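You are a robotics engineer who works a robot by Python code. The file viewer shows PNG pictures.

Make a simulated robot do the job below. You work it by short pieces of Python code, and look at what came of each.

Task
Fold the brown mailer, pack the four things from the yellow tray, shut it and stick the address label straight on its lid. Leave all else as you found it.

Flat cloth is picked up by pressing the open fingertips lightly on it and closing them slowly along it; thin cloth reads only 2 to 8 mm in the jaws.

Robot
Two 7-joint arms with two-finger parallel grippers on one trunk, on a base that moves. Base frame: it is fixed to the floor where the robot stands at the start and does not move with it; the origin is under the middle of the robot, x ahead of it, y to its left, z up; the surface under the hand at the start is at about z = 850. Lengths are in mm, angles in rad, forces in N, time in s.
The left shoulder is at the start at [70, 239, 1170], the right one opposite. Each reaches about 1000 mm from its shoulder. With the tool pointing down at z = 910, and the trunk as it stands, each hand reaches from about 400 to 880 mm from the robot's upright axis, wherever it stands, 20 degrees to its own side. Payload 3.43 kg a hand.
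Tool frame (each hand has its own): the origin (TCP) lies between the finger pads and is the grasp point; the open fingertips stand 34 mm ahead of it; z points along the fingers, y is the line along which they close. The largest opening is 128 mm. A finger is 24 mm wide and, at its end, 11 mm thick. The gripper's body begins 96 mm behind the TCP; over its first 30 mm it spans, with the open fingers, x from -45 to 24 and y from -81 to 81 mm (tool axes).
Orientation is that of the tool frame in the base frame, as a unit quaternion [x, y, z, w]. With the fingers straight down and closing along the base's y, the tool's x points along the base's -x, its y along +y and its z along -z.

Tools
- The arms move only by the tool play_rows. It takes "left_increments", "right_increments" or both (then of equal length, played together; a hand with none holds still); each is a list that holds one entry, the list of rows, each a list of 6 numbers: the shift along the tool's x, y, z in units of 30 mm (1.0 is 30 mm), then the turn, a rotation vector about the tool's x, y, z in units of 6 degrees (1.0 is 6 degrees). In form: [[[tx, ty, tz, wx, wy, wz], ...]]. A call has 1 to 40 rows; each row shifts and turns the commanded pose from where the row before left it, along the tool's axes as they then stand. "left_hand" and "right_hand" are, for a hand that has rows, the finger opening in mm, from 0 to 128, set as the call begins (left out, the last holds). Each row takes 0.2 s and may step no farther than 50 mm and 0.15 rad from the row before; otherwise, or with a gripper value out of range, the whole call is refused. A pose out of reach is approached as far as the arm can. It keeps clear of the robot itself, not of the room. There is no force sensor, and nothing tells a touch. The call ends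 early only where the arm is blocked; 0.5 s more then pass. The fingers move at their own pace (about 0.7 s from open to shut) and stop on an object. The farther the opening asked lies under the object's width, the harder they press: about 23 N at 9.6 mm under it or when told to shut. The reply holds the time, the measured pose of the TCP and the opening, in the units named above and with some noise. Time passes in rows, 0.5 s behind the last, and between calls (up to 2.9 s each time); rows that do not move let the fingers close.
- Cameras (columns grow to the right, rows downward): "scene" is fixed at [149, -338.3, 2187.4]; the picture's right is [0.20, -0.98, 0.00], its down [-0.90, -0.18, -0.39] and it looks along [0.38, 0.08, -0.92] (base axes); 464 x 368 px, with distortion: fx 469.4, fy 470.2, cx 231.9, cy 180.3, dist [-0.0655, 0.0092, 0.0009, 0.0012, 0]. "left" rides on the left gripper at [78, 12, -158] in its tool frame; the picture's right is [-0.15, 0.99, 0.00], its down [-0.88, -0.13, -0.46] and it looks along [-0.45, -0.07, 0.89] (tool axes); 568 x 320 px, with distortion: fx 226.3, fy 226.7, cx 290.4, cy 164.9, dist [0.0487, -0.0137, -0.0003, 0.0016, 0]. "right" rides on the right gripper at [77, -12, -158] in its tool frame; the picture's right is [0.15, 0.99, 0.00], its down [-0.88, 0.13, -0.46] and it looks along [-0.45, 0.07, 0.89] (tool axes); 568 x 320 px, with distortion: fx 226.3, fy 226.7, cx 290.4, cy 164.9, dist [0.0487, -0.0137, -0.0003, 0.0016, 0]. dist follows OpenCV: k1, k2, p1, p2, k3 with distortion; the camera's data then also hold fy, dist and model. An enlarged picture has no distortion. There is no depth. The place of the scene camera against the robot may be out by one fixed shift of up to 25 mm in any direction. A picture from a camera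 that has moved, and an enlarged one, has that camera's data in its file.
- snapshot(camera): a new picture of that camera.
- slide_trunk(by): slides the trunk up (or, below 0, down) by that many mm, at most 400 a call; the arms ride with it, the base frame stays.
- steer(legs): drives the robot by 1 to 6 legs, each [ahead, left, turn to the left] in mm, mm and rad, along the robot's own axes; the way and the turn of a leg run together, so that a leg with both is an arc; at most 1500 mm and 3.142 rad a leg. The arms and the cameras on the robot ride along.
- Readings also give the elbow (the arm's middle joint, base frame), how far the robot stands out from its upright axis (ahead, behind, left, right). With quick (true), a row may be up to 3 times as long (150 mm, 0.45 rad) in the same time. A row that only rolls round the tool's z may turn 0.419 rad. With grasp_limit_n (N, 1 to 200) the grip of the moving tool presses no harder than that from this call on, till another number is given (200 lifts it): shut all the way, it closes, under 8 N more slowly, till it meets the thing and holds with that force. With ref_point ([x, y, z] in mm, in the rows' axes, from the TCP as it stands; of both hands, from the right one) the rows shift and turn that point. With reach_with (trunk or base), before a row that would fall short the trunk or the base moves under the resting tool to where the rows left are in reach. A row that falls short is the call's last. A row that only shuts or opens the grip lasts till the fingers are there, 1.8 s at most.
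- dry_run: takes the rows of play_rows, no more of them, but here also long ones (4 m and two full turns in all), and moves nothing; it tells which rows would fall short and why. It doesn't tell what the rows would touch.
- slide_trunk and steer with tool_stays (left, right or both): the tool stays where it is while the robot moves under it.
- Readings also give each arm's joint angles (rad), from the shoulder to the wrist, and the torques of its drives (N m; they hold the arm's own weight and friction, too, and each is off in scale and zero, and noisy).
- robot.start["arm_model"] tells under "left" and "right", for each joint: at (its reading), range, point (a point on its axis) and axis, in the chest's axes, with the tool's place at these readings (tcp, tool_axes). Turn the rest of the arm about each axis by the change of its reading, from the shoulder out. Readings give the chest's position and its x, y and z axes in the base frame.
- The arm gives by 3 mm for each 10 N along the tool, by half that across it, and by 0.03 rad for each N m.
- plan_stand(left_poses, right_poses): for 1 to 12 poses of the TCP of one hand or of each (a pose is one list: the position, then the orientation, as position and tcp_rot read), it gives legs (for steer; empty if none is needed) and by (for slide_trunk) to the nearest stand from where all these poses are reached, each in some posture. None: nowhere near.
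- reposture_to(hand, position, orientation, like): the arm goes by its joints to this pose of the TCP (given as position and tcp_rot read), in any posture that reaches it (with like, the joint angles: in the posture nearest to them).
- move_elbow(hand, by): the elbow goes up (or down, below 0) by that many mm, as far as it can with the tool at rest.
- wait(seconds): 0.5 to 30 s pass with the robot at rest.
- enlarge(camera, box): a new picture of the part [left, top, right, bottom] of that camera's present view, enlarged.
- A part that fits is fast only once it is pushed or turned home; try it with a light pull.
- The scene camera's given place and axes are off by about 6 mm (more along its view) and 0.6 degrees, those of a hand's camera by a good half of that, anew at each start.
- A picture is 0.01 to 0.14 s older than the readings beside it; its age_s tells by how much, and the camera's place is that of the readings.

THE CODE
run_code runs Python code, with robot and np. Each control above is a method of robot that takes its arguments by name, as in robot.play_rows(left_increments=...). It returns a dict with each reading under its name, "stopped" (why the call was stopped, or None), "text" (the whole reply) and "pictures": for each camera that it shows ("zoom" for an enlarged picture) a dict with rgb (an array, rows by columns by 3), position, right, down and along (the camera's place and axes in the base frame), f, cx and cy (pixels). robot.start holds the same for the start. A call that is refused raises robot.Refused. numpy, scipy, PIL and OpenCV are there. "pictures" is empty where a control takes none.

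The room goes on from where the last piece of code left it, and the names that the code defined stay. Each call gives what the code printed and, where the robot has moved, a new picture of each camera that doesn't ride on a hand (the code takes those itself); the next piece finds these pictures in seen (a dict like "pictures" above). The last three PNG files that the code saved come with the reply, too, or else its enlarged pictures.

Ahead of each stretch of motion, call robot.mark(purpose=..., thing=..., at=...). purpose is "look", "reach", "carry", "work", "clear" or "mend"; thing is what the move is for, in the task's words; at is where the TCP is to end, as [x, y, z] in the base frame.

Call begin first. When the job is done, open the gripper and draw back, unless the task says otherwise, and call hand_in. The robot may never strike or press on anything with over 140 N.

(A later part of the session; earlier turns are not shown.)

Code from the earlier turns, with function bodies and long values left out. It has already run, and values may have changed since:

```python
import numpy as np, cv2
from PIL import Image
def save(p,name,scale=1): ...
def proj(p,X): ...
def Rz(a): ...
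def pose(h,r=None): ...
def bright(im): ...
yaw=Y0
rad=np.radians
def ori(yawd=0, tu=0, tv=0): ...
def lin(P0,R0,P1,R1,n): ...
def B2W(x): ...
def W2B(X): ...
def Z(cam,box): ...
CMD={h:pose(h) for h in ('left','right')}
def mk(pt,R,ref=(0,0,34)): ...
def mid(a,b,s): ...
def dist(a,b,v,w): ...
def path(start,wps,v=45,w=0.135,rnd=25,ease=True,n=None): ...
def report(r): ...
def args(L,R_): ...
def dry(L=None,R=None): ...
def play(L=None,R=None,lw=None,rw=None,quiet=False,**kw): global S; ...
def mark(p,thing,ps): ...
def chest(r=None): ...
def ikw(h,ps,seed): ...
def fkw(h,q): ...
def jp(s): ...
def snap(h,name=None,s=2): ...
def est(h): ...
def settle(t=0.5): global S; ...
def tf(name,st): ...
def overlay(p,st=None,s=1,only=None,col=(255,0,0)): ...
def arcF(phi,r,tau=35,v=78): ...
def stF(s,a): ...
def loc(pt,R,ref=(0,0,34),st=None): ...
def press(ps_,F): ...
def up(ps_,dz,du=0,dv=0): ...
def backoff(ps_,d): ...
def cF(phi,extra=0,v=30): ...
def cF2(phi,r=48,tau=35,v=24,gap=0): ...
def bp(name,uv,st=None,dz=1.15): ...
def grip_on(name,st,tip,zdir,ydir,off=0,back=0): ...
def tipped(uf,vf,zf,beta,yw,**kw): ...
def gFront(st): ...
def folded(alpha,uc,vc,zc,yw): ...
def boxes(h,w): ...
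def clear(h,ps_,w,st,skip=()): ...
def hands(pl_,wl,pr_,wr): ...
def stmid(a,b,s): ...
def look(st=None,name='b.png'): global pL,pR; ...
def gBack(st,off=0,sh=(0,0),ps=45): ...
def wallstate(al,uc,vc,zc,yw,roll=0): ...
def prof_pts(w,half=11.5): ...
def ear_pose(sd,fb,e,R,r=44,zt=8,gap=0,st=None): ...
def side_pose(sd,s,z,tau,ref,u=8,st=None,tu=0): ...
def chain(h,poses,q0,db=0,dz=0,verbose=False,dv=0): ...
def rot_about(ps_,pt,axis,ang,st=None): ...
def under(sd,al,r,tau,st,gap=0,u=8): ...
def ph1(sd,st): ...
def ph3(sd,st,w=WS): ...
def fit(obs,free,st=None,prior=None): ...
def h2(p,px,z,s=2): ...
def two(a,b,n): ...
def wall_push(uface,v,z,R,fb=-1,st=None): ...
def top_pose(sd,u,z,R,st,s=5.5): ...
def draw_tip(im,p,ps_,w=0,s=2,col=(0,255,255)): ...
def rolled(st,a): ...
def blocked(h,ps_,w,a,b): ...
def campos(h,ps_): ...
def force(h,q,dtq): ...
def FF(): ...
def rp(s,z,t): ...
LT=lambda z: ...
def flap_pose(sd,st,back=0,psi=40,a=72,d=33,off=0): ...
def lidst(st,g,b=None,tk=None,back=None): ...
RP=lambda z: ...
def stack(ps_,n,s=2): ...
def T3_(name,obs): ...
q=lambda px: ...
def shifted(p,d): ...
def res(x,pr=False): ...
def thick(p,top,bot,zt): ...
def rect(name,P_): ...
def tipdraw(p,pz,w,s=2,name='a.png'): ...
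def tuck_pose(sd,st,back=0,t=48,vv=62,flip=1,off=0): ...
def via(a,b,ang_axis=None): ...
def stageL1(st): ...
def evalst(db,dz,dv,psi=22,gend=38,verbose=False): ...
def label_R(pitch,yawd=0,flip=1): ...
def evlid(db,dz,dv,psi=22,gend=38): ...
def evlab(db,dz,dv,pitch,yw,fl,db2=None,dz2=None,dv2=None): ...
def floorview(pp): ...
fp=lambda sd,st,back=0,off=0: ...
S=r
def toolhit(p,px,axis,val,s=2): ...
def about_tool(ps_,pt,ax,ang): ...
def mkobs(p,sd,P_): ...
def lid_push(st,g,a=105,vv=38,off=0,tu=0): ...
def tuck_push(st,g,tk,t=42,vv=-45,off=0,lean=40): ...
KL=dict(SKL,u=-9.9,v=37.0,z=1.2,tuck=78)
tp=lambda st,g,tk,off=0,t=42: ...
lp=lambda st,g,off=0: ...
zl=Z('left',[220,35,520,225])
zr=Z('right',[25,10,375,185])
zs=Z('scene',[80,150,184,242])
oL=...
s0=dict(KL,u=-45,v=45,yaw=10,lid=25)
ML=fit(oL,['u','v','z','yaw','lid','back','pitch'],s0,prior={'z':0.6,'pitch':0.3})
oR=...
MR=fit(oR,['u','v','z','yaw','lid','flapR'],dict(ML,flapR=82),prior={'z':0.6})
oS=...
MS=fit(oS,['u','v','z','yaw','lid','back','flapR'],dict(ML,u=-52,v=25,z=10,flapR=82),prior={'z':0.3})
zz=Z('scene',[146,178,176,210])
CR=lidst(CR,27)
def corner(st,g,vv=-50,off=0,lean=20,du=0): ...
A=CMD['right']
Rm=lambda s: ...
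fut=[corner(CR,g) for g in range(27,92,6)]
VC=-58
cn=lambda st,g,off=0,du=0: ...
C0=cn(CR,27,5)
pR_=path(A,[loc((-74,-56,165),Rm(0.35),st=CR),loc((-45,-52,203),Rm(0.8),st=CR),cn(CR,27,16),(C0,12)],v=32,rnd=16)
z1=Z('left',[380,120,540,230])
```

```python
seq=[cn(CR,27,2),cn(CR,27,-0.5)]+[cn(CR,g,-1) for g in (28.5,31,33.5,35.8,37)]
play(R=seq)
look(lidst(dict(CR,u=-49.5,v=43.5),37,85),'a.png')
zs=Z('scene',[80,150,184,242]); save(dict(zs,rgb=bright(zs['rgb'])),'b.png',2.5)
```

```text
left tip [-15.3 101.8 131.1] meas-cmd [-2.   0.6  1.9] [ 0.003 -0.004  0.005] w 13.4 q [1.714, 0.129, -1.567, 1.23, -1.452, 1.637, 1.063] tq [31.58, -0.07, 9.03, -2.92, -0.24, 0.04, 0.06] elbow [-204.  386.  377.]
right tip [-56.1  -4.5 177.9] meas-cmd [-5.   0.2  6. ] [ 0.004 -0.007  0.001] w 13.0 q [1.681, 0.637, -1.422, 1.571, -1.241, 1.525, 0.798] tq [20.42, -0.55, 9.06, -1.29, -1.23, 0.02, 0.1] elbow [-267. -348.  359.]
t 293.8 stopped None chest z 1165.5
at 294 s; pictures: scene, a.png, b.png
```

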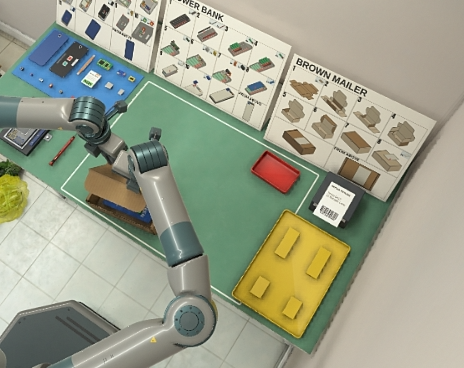

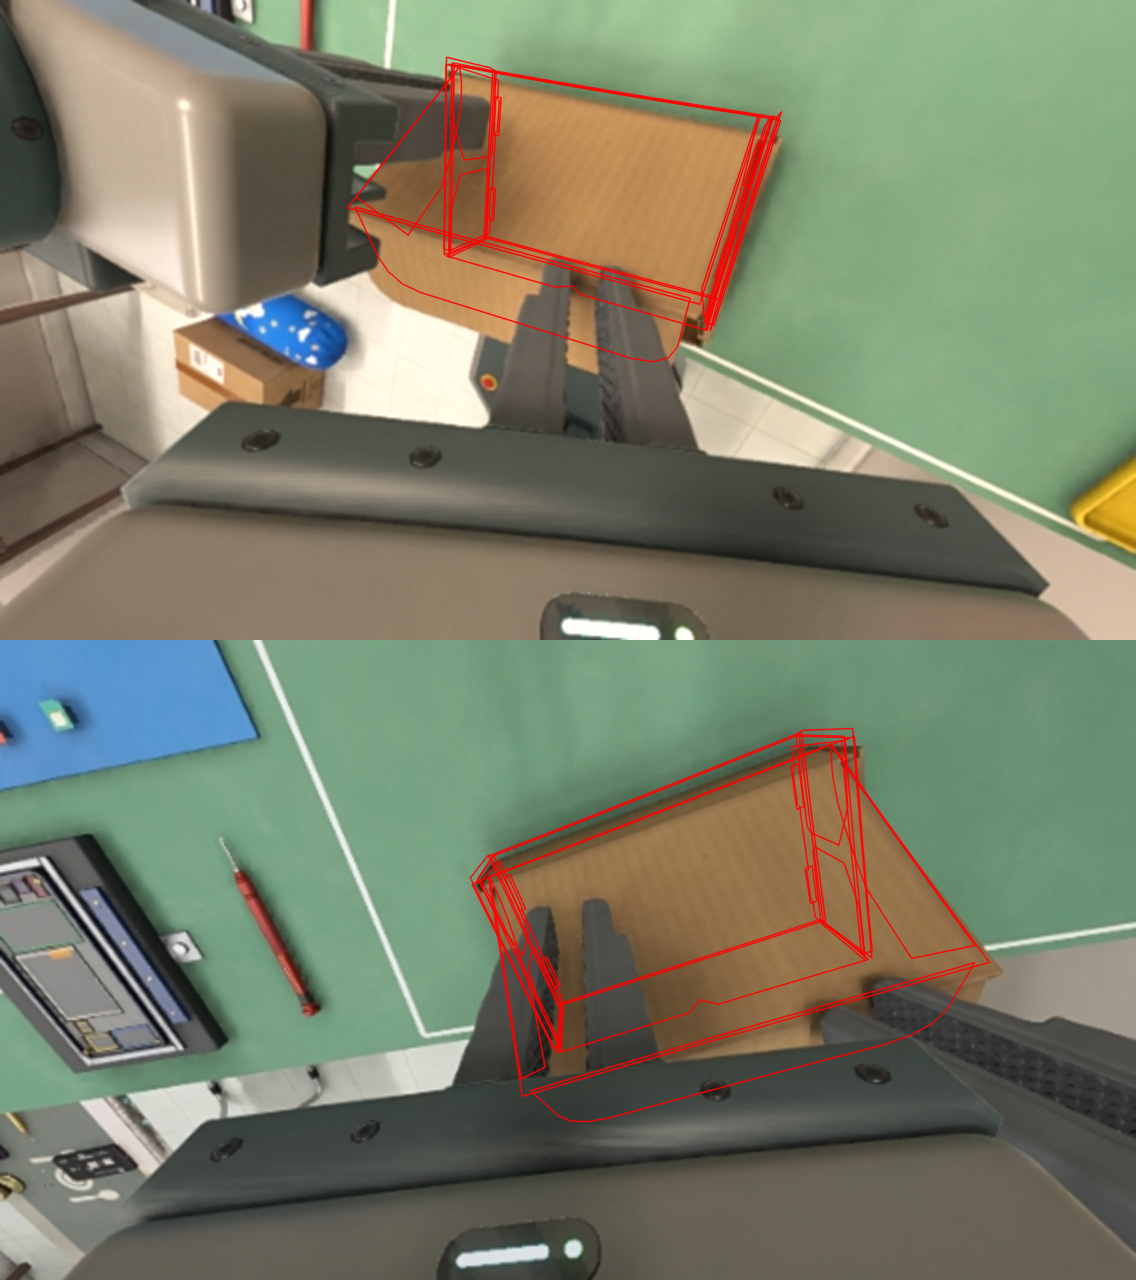

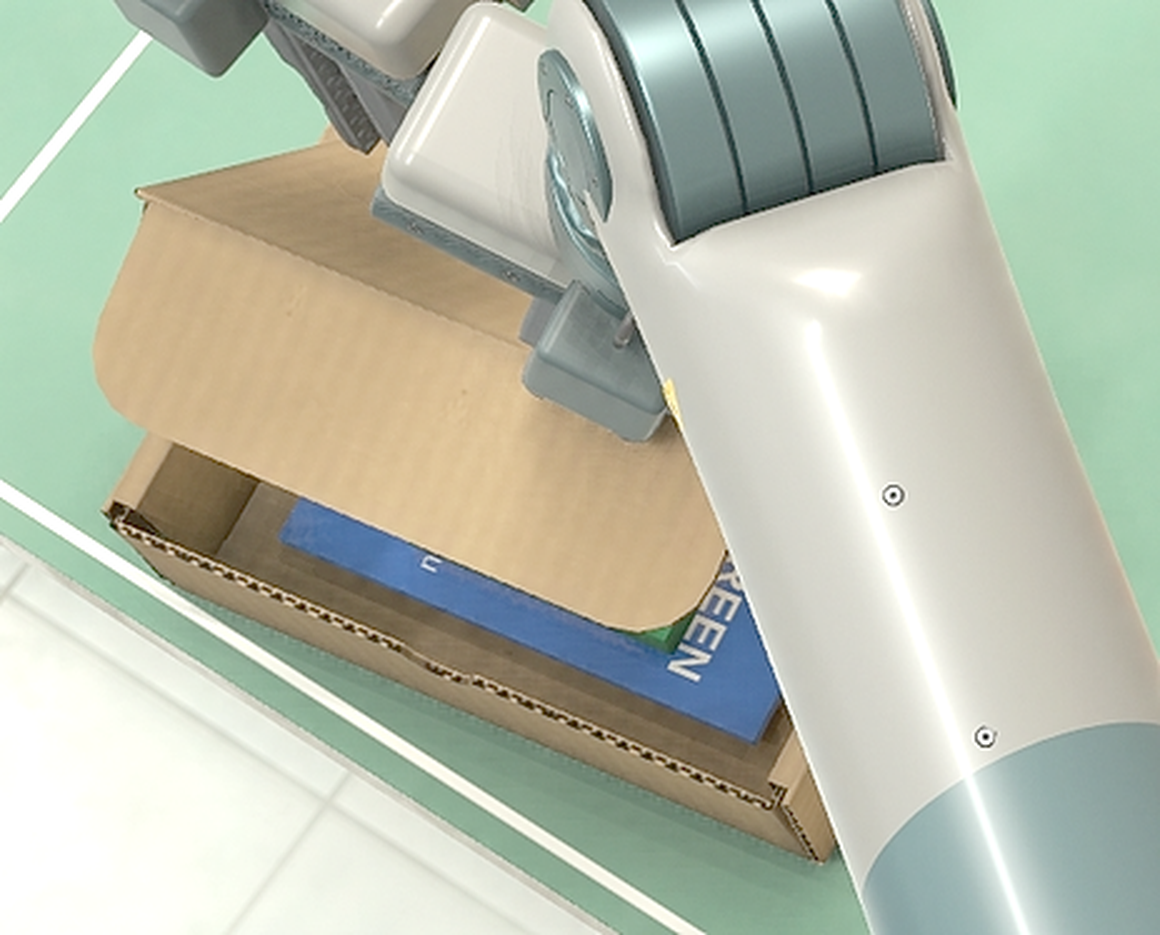

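```python
zr=Z('right',[325,55,405,185]); zl=Z('left',[225,40,515,200])
Image.fromarray(np.vstack([cv2.resize(bright(x['rgb']),None,fx=2,fy=2,interpolation=cv2.INTER_CUBIC) for x in (zr,zl)])).save('a.png')
zr2=Z('right',[160,20,400,190]); save(dict(zr2,rgb=bright(zr2['rgb'])),'b.png',2)
```

```text
at 294 s; pictures: a.png, b.png
```

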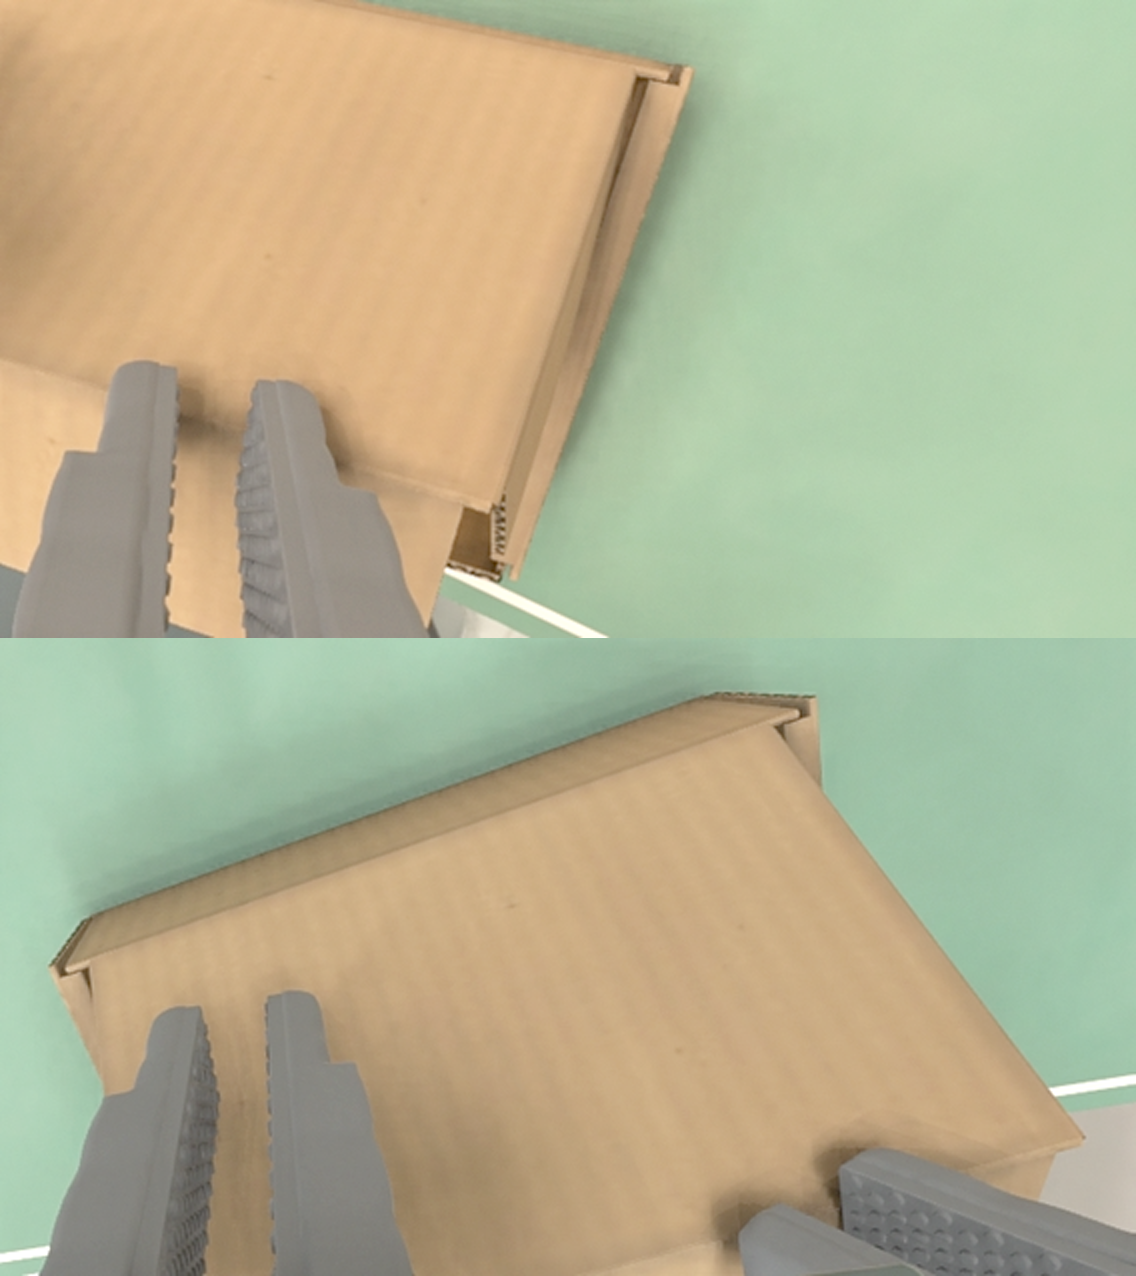

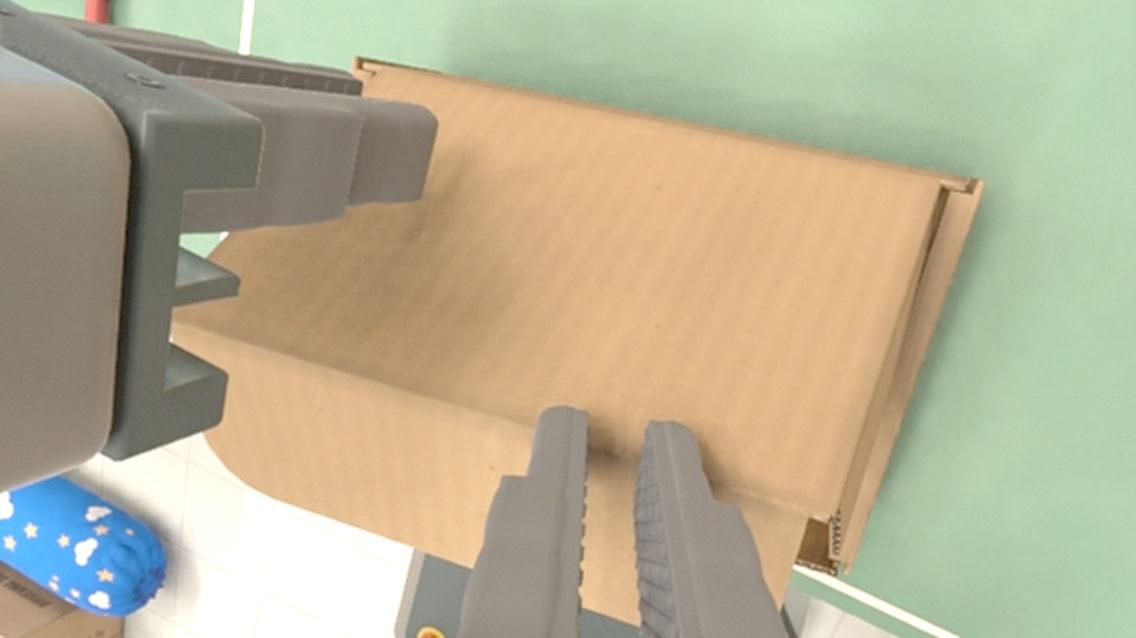

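```python
oR=[(zr,2,'outR',(67.4,-170.7),(691,68),-1.2),(zr,2,'outR',(-67.4,-170.7),(515,579),-1.2),(zr,2,'lid',(258,-96.7),(492,508),0),(zr,2,'flapR',(232,-150.3),(498,557),0),(zr,2,'front',(-128.5,-104.7),(497,577),0),(zr,2,'back',(128.7,-104.7),(668,76),0),(zr2,2,'outL',(67.4,170.7),(356,58),-1.2),(zr2,2,'lid',(258,96.7),(172,318),0)]
NR=fit(oR,['u','v','z','yaw','lid','flapR','back'],lidst(CR,33,84),prior={'z':0.6,'back':0.3})
oL=[(zl,2,'outL',(67.4,170.7),(49,967-638),-1.2),(zl,2,'outR',(67.4,-170.7),(817,697-638),-1.2),(zl,2,'outL',(66,107.7),(85,917-638),-1.2),(zl,2,'outR',(66,-107.7),(716,692-638),-1.2),
(zl,2,'lid',(258,-96.7),(1084,1137-638),0),(zl,2,'back',(128.7,104.7),(65,969-638),0),(zl,2,'back',(128.7,-104.7),(800,713-638),0)]
NL=fit(oL,['u','v','z','yaw','lid','back'],NR,prior={'z':0.6})
for s_ in (NR,NL): print('gamma',round(s_['back']+s_['lid']-90,1))
z3=Z('right',[345,65,400,175]); im=cv2.resize(z3['rgb'],None,fx=3,fy=3,interpolation=cv2.INTER_CUBIC)[:,550:1150]
Image.fromarray(np.hstack([im,overlay(z3,NR,3,only=['flapR','stripR'])[:,550:1150]])).save('a.png')
for g in (27,30,33,36,40,45):
    print(g,[(round(63.9+a*np.cos(rad(g))-d*np.sin(rad(84))*np.sin(rad(g)),1)) for a,d in ((8.3,16.3),(16.3,26.3),(26.3,34.3),(41.3,44.3),(57.3,53.6))])
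print(force('right',S['right_joint angles'],np.array(S['right_joint torques'])-np.array([25.0,0.1,14.3,-0.3,-0.1,-0.1,0.09])))
```

```text
{'u': -59.5, 'v': 40.6, 'z': -1.5, 'yaw': 8.7, 'lid': 34.3, 'flapR': 84.8, 'back': 90.4} res mm [ 0.1  1.   0.1 -0.6 -0.6  0.6  0.5 -1.7  0.6  0.   0.5  0.1  0.8 -0.3
 -2.2  1. ]
{'u': -57.2, 'v': 41.1, 'z': 0.2, 'yaw': 8.7, 'lid': 31.9, 'back': 91.2} res mm [ 0.1 -0.7  0.1 -0.6  0.9  0.  -2.   1.   0.5  0.5  0.4 -0.2  0.2 -0.4]
gamma 34.7
gamma 33.0
27 [np.float64(63.9), np.float64(66.5), np.float64(71.8), np.float64(80.7), np.float64(90.8)]
30 [np.float64(63.0), np.float64(64.9), np.float64(69.6), np.float64(77.6), np.float64(86.9)]
33 [np.float64(62.0), np.float64(63.3), np.float64(67.4), np.float64(74.5), np.float64(82.9)]
36 [np.float64(61.1), np.float64(61.7), np.float64(65.1), np.float64(71.4), np.float64(78.9)]
40 [np.float64(59.8), np.float64(59.6), np.float64(62.1), np.float64(67.2), np.float64(73.5)]
45 [np.float64(58.3), np.float64(56.9), np.float64(58.4), np.float64(62.0), np.float64(66.7)]
(array([  4. ,   1. , -10.6]), array([-0.9,  0.4,  1.2,  0.4, -0.3, -0.2, -0. ]))
at 294 s; pictures: a.png
```

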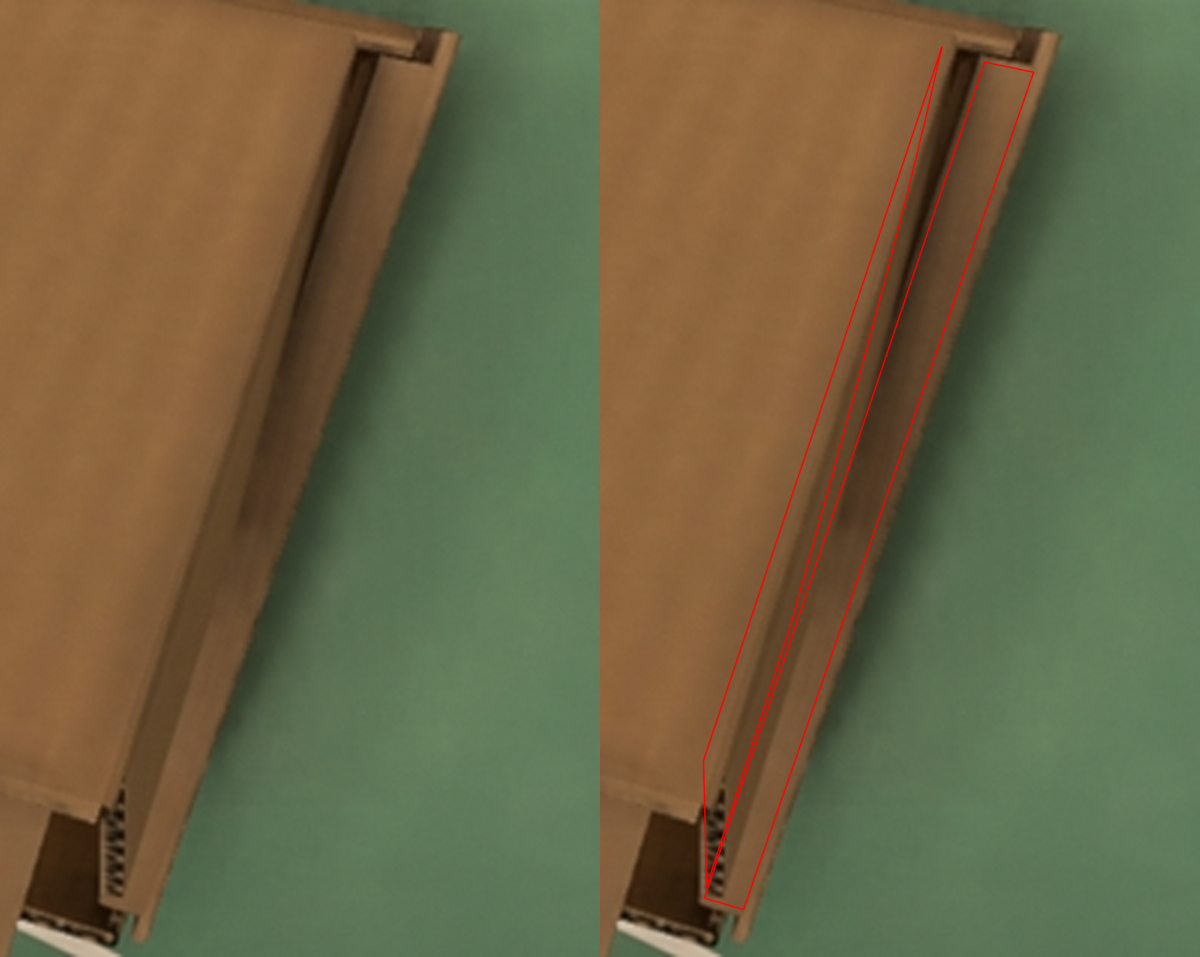

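```python
NC=dict(NR,u=-56,v=40.8,z=0.8,back=90.8,flapL=86,flapR=86,yaw=8.7); ANC=CMD['right']; gA=33.7
def cnR(g,dz=0,du=0):
    d=bp('lid',(258,VC),lidst(NC,g),0)-bp('lid',(258,VC),lidst(NC,gA),0)+Rz(rad(NC['yaw']))@np.array([du,0,0])
    return up(ANC,d[2]+dz,d[0],d[1])
def tpL(st,g,tk,off=0,t=42,vv=58,lean=26):
    s=lidst(st,g,None,tk); return mk(bp('tuck',(258+t,vv),s,-1.15-off),Rz(rad(st['yaw']))@ori(180,-lean,0),(11.3,0,33.8))
A=CMD['left']; TPL=tpL(NC,52,78,10)
Rm=lambda s: Rz(-rad(NC['yaw']))@Rz(-yaw)@mid(A,TPL,s)[1]
pL_=path(A,[loc((52,125,148),Rm(0.1),st=NC),loc((-40,150,150),Rm(0.55),st=NC),loc((-112,105,140),Rm(0.95),st=NC),(TPL,16)],v=34,rnd=25)
n=len(pL_); gl=np.interp(np.arange(n),[0,n-3,n-1],[35,52,52]); pR_=[cnR(g,0,(g-gA)*0.1) for g in gl]
print(n,[clear('left',p_,14,lidst(NC,g))[0][0] for p_,g in zip(pL_,gl)],[hands(a,14,b,14)[0] for a,b in zip(pL_,pR_)])
print([hands(tpL(NC,min(g,64),tk),14,cnR(g),14) for g,tk in ((56,88),(64,108),(73,108))])
fut=[tpL(NC,g,tk) for g,tk in ((53,80),(56,88),(59,98),(62,106),(64,108))]
print(chain('left',pL_+fut,S['left_joint angles'])); ok=dry(L=pL_+fut,R=pR_)
```

```text
12 [15.0, 22.5, 23.8, 22.4, 27.8, 30.0, 23.1, 30.9, 28.3, 22.1, 13.3, 9.7] [29.4, 60.9, 86.1, 93.5, 103.0, 101.7, 94.8, 95.7, 85.9, 73.5, 63.5, 57.7]
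[(47.1, 'wrist', 'body'), (41.5, 'wrist', 'body'), (29.9, 'body', 'body')]
(0.0, 0.37, 316, 391, array([ 1.82406632,  0.13780944, -1.84048441,  1.98576062, -1.85110432,
        1.44435126,  2.03166303]))
dry: every row is in reach
at 294 s; pictures: scene
```

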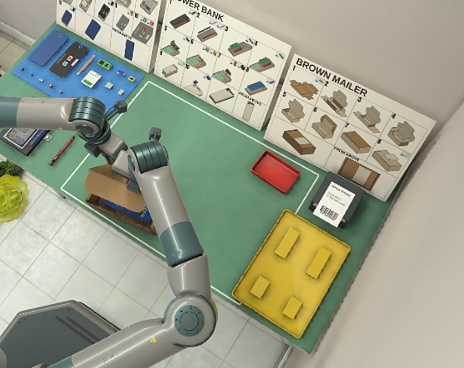

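```python
def lag(h):
    P,R=pose(h,S); return Rz(-yaw)@(P-CMD[h][0])
gl=np.r_[np.linspace(35,43,6),44.5,47,49.5,51.3,52,52]; pR_=[cnR(g,0,(g-gA)*0.1) for g in gl]
mark('work','mailer lid',pR_[-1])
play(L=pL_[:6],R=pR_[:6]); print(lag('right'))
pm=snap('left','b.png')
if lag('right')[2]<9:
    play(L=pL_[6:],R=pR_[6:])
look(lidst(NC,52),'a.png')
```

```text
left tip [-131.5  172.5  147.1] meas-cmd [-2.9 -0.7 -1.1] [ 0.004 -0.004  0.009] w 13.4 q [1.798, 0.401, -1.58, 2.014, -1.63, 1.6, 1.686] tq [26.3, -0.88, 9.02, -4.05, -0.56, 0.04, 0.29] elbow [-232.  503.  408.]
right tip [-72.   -6.2 162.6] meas-cmd [-5.4  0.9  3.7] [ 0.002 -0.004  0.003] w 13.2 q [1.66, 0.668, -1.428, 1.642, -1.255, 1.499, 0.829] tq [22.04, 0.2, 11.7, -1.68, -0.55, -0.05, -0.11] elbow [-266. -360.  352.]
t 296.2 stopped None chest z 1167.6
[-5.40493465  0.92295365  3.70488361]
left tip [-150.9   87.4  117.6] meas-cmd [-0.8  2.2 -1.9] [0.001 0.006 0.004] w 13.4 q [1.784, 0.157, -1.653, 2.04, -1.812, 1.635, 2.03] tq [25.95, 1.09, 9.42, -3.38, -0.7, 0.23, 0.15] elbow [-208.  399.  404.]
right tip [-83.5  -8.  147.2] meas-cmd [-4.3  1.   3.3] [ 0.003 -0.004  0.003] w 13.3 q [1.639, 0.691, -1.433, 1.695, -1.271, 1.473, 0.852] tq [22.61, -0.42, 12.53, -0.7, -0.58, -0.01, -0.04] elbow [-273. -365.  345.]
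t 297.8 stopped None chest z 1167.6
at 298 s; pictures: scene, b.png, a.png
```

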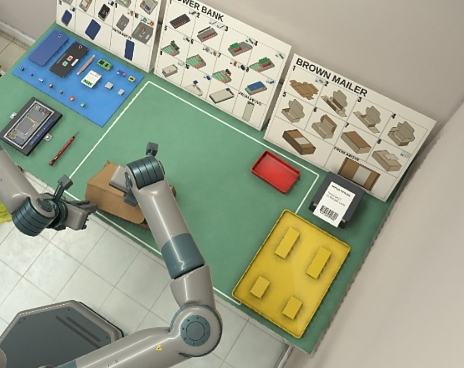

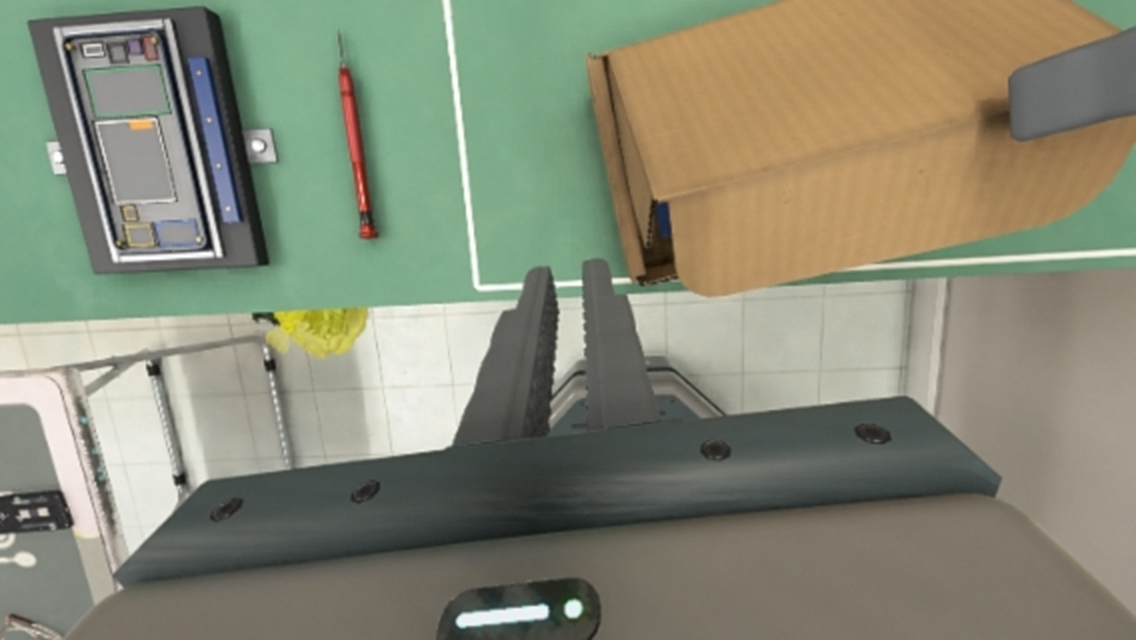

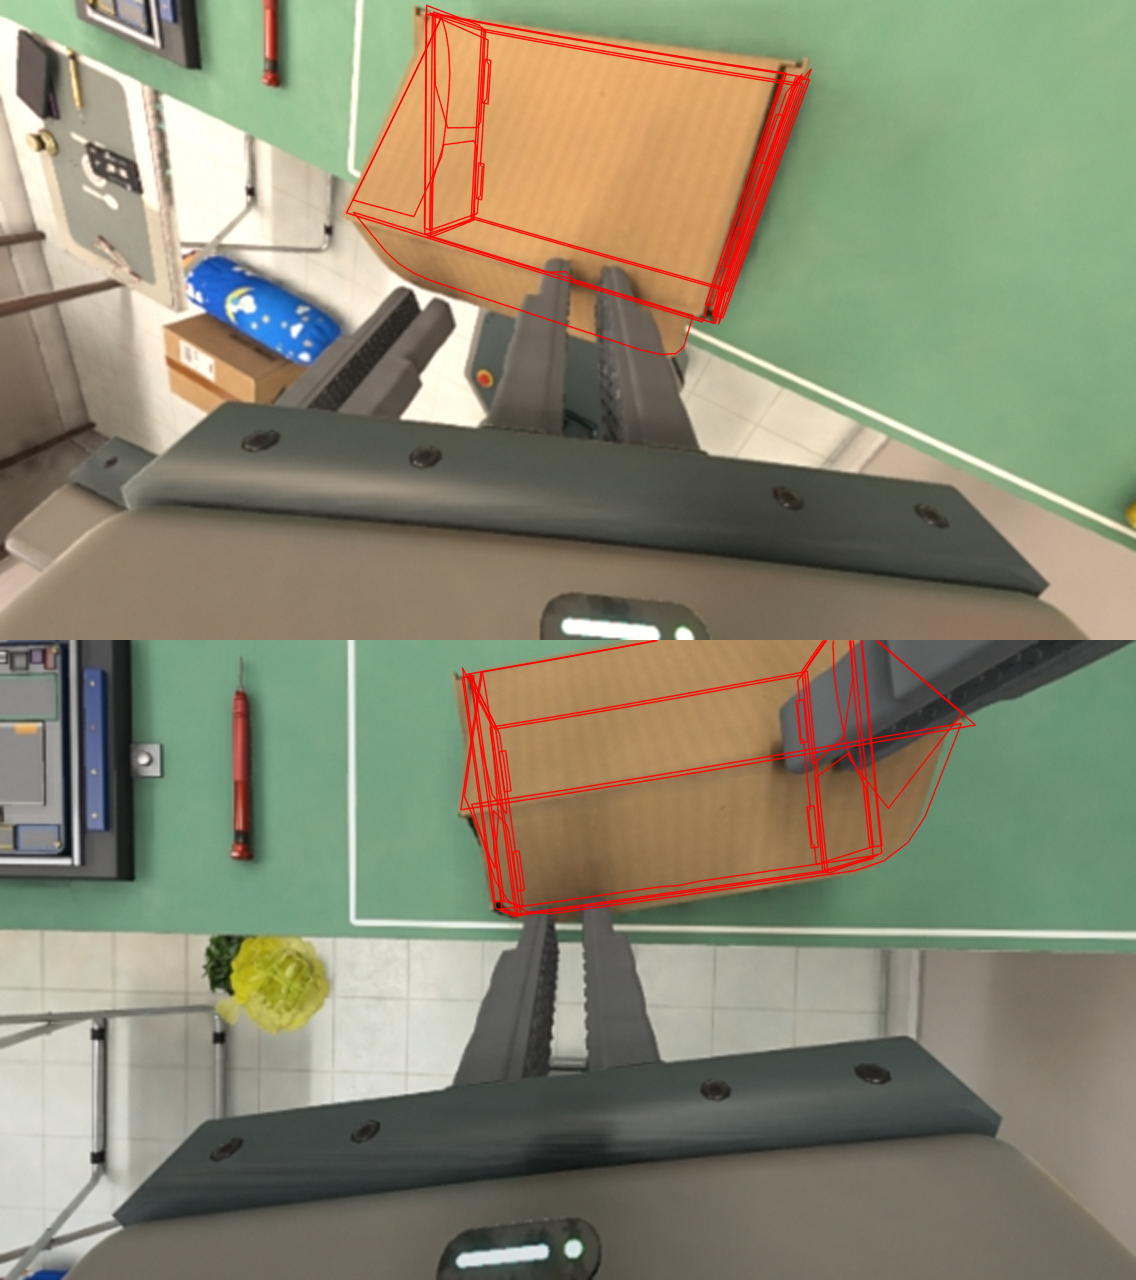

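```python
zl=Z('left',[215,0,500,160]); zr=Z('right',[160,0,420,180])
Image.fromarray(np.vstack([cv2.resize(bright(x['rgb']),None,fx=2,fy=2,interpolation=cv2.INTER_CUBIC) for x in (zr,zl)])).save('a.png')
zs=Z('scene',[76,155,180,247]); save(dict(zs,rgb=bright(zs['rgb'])),'b.png',2.5)
```

```text
at 298 s; pictures: a.png, b.png
```

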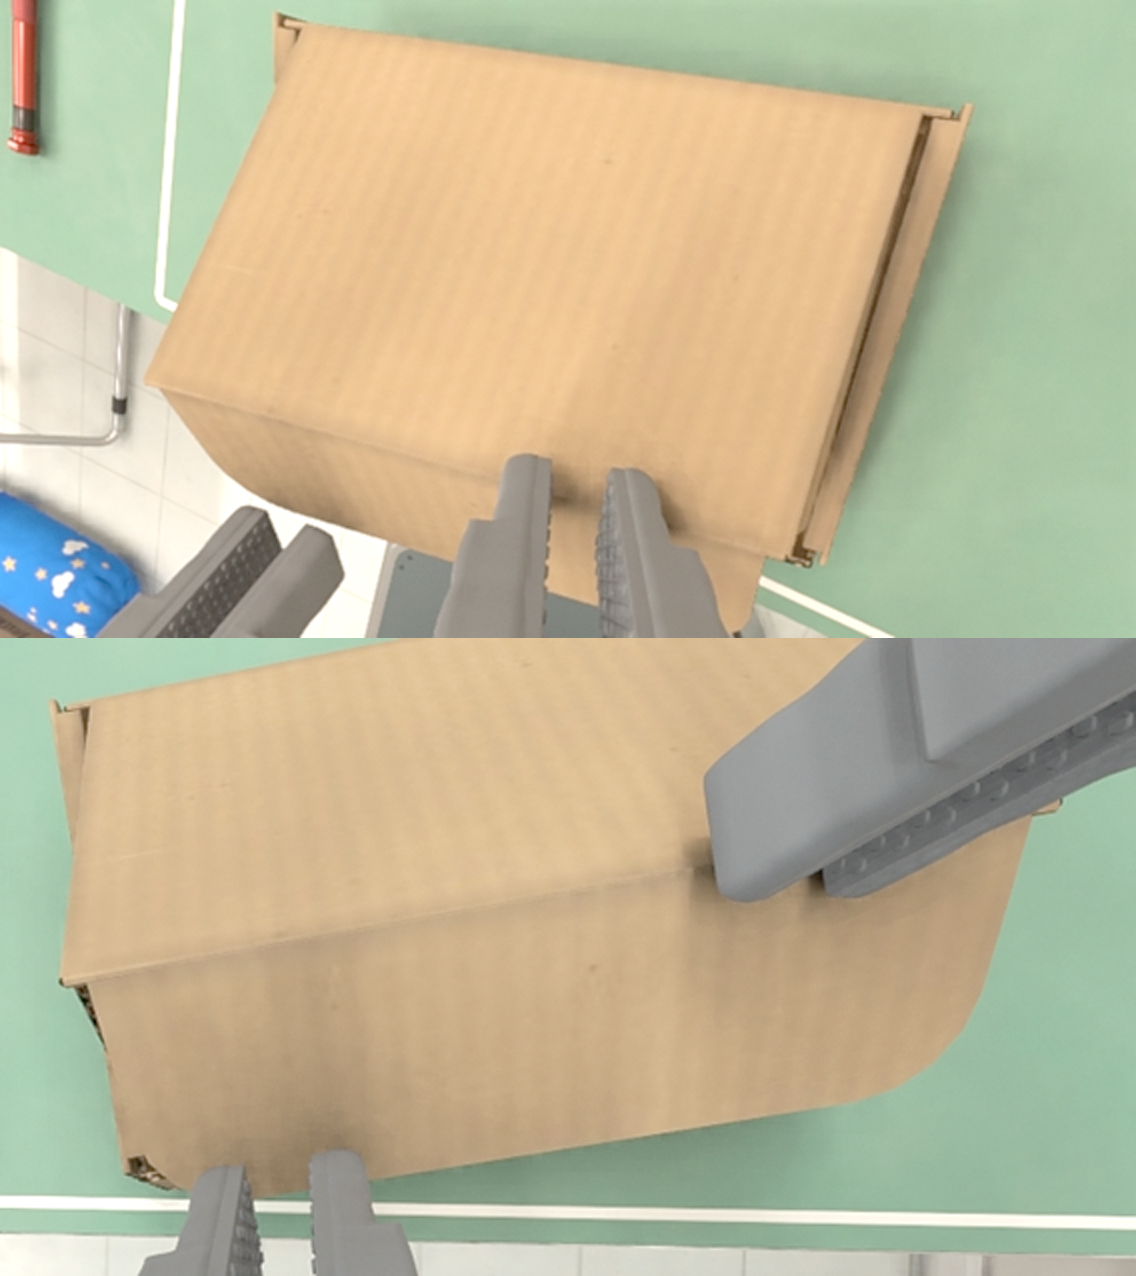

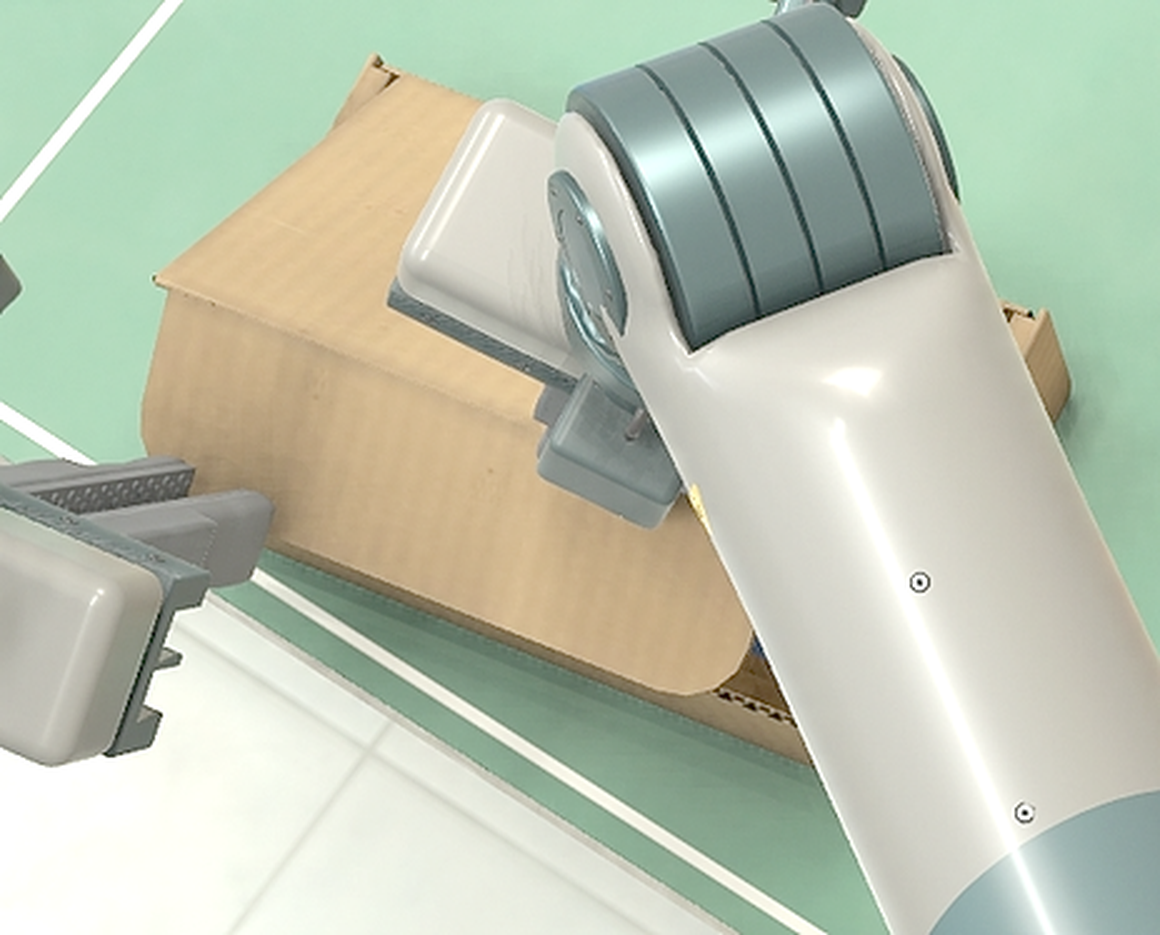

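```python
oR=[(zr,2,'outR',(67.4,-170.7),(972,105),-1.2),(zr,2,'outR',(-67.4,-170.7),(827,564),-1.2),(zr,2,'lid',(258,-96.7),(787,559),0),(zr,2,'front',(-128.5,-104.7),(810,564),0),(zr,2,'back',(128.7,-104.7),(951,114),0),(zr,2,'outL',(67.4,170.7),(275,13),-1.2),(zr,2,'lid',(258,96.7),(145,382),0)]
QR=fit(oR,['u','v','z','yaw','lid','back'],lidst(NC,54),prior={'z':0.6,'back':0.3})
oL=[(zl,2,'outL',(67.4,170.7),(49,701-638),-1.2),(zl,2,'outL',(-67.4,170.7),(123,1171-638),-1.2),(zl,2,'lid',(258,96.7),(61,982-638),0),(zl,2,'lid',(258,-96.7),(1061,804-638),0),(zl,2,'back',(128.7,104.7),(63,710-638),0)]
QL=fit(oL,['u','v','z','yaw','lid','back'],QR,prior={'z':0.6,'back':0.5})
for s_ in (QR,QL): print('gamma',round(s_['back']+s_['lid']-90,1))
def edge_res(p,st,pts,s=2,dz=-1.15):
    e=[(proj(p,B2W(bp('tuck',(314.5,v_),st,dz)))[0]+.5)*s-.5 for v_ in (60,-60)]; n_=np.array([-(e[1]-e[0])[1],(e[1]-e[0])[0]]); n_/=np.linalg.norm(n_)
    return [round(float((np.array(p_)-e[0])@n_),1) for p_ in pts]
for t in (72,76,80,84): print(t,edge_res(zl,dict(QL,tuck=t),[(400,1175-638),(840,1103-638)]),edge_res(zr,dict(QR,tuck=t),[(330,520),(570,601)]))
print(lag('left'),lag('right'))
def tolocal(X,st): return Rz(-rad(st['yaw']))@(X-np.array([st['u'],st['v'],0]))
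P,R=pose('right',S); print('R contact',tolocal(W2B(P+R@np.array([0,13.5,34.3])),QR).round(1),'corner',tolocal(bp('lid',(258,VC),QR,0),QR).round(1))
```

```text
{'u': -55.6, 'v': 43.6, 'z': 1.9, 'yaw': 10.3, 'lid': 51.5, 'back': 91.3} res mm [ 0.2 -0.3 -0.6 -0.2 -0.6 -0.4  0.5  0.2  0.3  0.2  0.3  0.3  0.1 -0. ]
{'u': -54.3, 'v': 43.6, 'z': -0.7, 'yaw': 10.1, 'lid': 51.4, 'back': 91.6} res mm [-0.5 -0.4  0.   0.6 -0.3  0.4  0.3 -0.   0.3 -0.4]
gamma 52.9
gamma 53.0
72 [-5.2, -6.1] [-9.5, -3.0]
76 [3.5, 2.9] [0.7, 8.1]
80 [12.9, 12.6] [11.1, 19.5]
84 [23.1, 23.1] [21.7, 30.9]
[-0.79630731  2.17072136 -1.86887776] [-4.27446562  1.04940684  3.26388847]
R contact [-36.6 -58.4 142.2] corner [-38.6 -58.  142.6]
at 298 s; pictures: none, as the robot has not moved
```

```python
QC=dict(QL,u=-53.5,v=41.4,z=1.0,yaw=10.2,back=91.5,tuck=74.5)
NC=dict(QC); ANC=CMD['right']; gA=53
tl=lambda g,tk,off=0,t=42,st=None: tpL(st or QC,g,tk,off,t,54,26)
prog=[(53,74.5,6),(53,74.5,1),(53.5,79,0),(54.7,85,0),(56,91,0),(57.3,97,0),(58.6,102,0),(60,106,0),(61,108.5,0),(61.5,109.5,0)]
sL=[tl(g,tk,o) for g,tk,o in prog]; sR=[cnR(g) for g,tk,o in prog]
print([clear('left',p_,14,lidst(QC,g,None,tk),skip=('tuck',))[0] for p_,(g,tk,o) in list(zip(sL,prog))[-3:]],min(hands(a,14,b,14) for a,b in zip(sL,sR)))
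mark('work','mailer tuck flap',sL[-1])
if dry(L=sL,R=sR): play(L=sL,R=sR)
look(lidst(QC,61.5,None,109.5),'a.png')
zl=Z('left',[195,0,480,160]); zr=Z('right',[160,0,420,180])
Image.fromarray(np.vstack([cv2.resize(bright(x['rgb']),None,fx=2,fy=2,interpolation=cv2.INTER_CUBIC) for x in (zr,zl)])).save('b.png')
zs=Z('scene',[76,155,180,247]); save(dict(zs,rgb=bright(zs['rgb'])),'c.png',2.5)
```

```text
[(16.1, 'tip+', 'front'), (13.1, 'tip+', 'front'), (11.8, 'tip+', 'front')] (37.3, 'wrist', 'body')
dry: every row is in reach
left tip [-131.7   82.    77.2] meas-cmd [-2.7 -0.9 -1.8] [ 0.006 -0.003  0.003] w 13.4 q [1.721, 0.138, -1.721, 1.979, -1.899, 1.599, 2.03] tq [26.91, 1.05, 9.12, -2.85, -1.06, 0.43, 0.21] elbow [-202.  389.  377.]
right tip [-93.  -10.5 130.5] meas-cmd [-3.7  0.3  2.7] [ 0.005 -0.007  0.003] w 13.3 q [1.607, 0.716, -1.443, 1.749, -1.299, 1.44, 0.869] tq [22.68, 0.85, 12.78, 0.96, 0.35, 0.27, 0.03] elbow [-277. -374.  339.]
t 300.2 stopped None chest z 1168.9
at 300 s; pictures: scene, a.png, b.png, c.png
```

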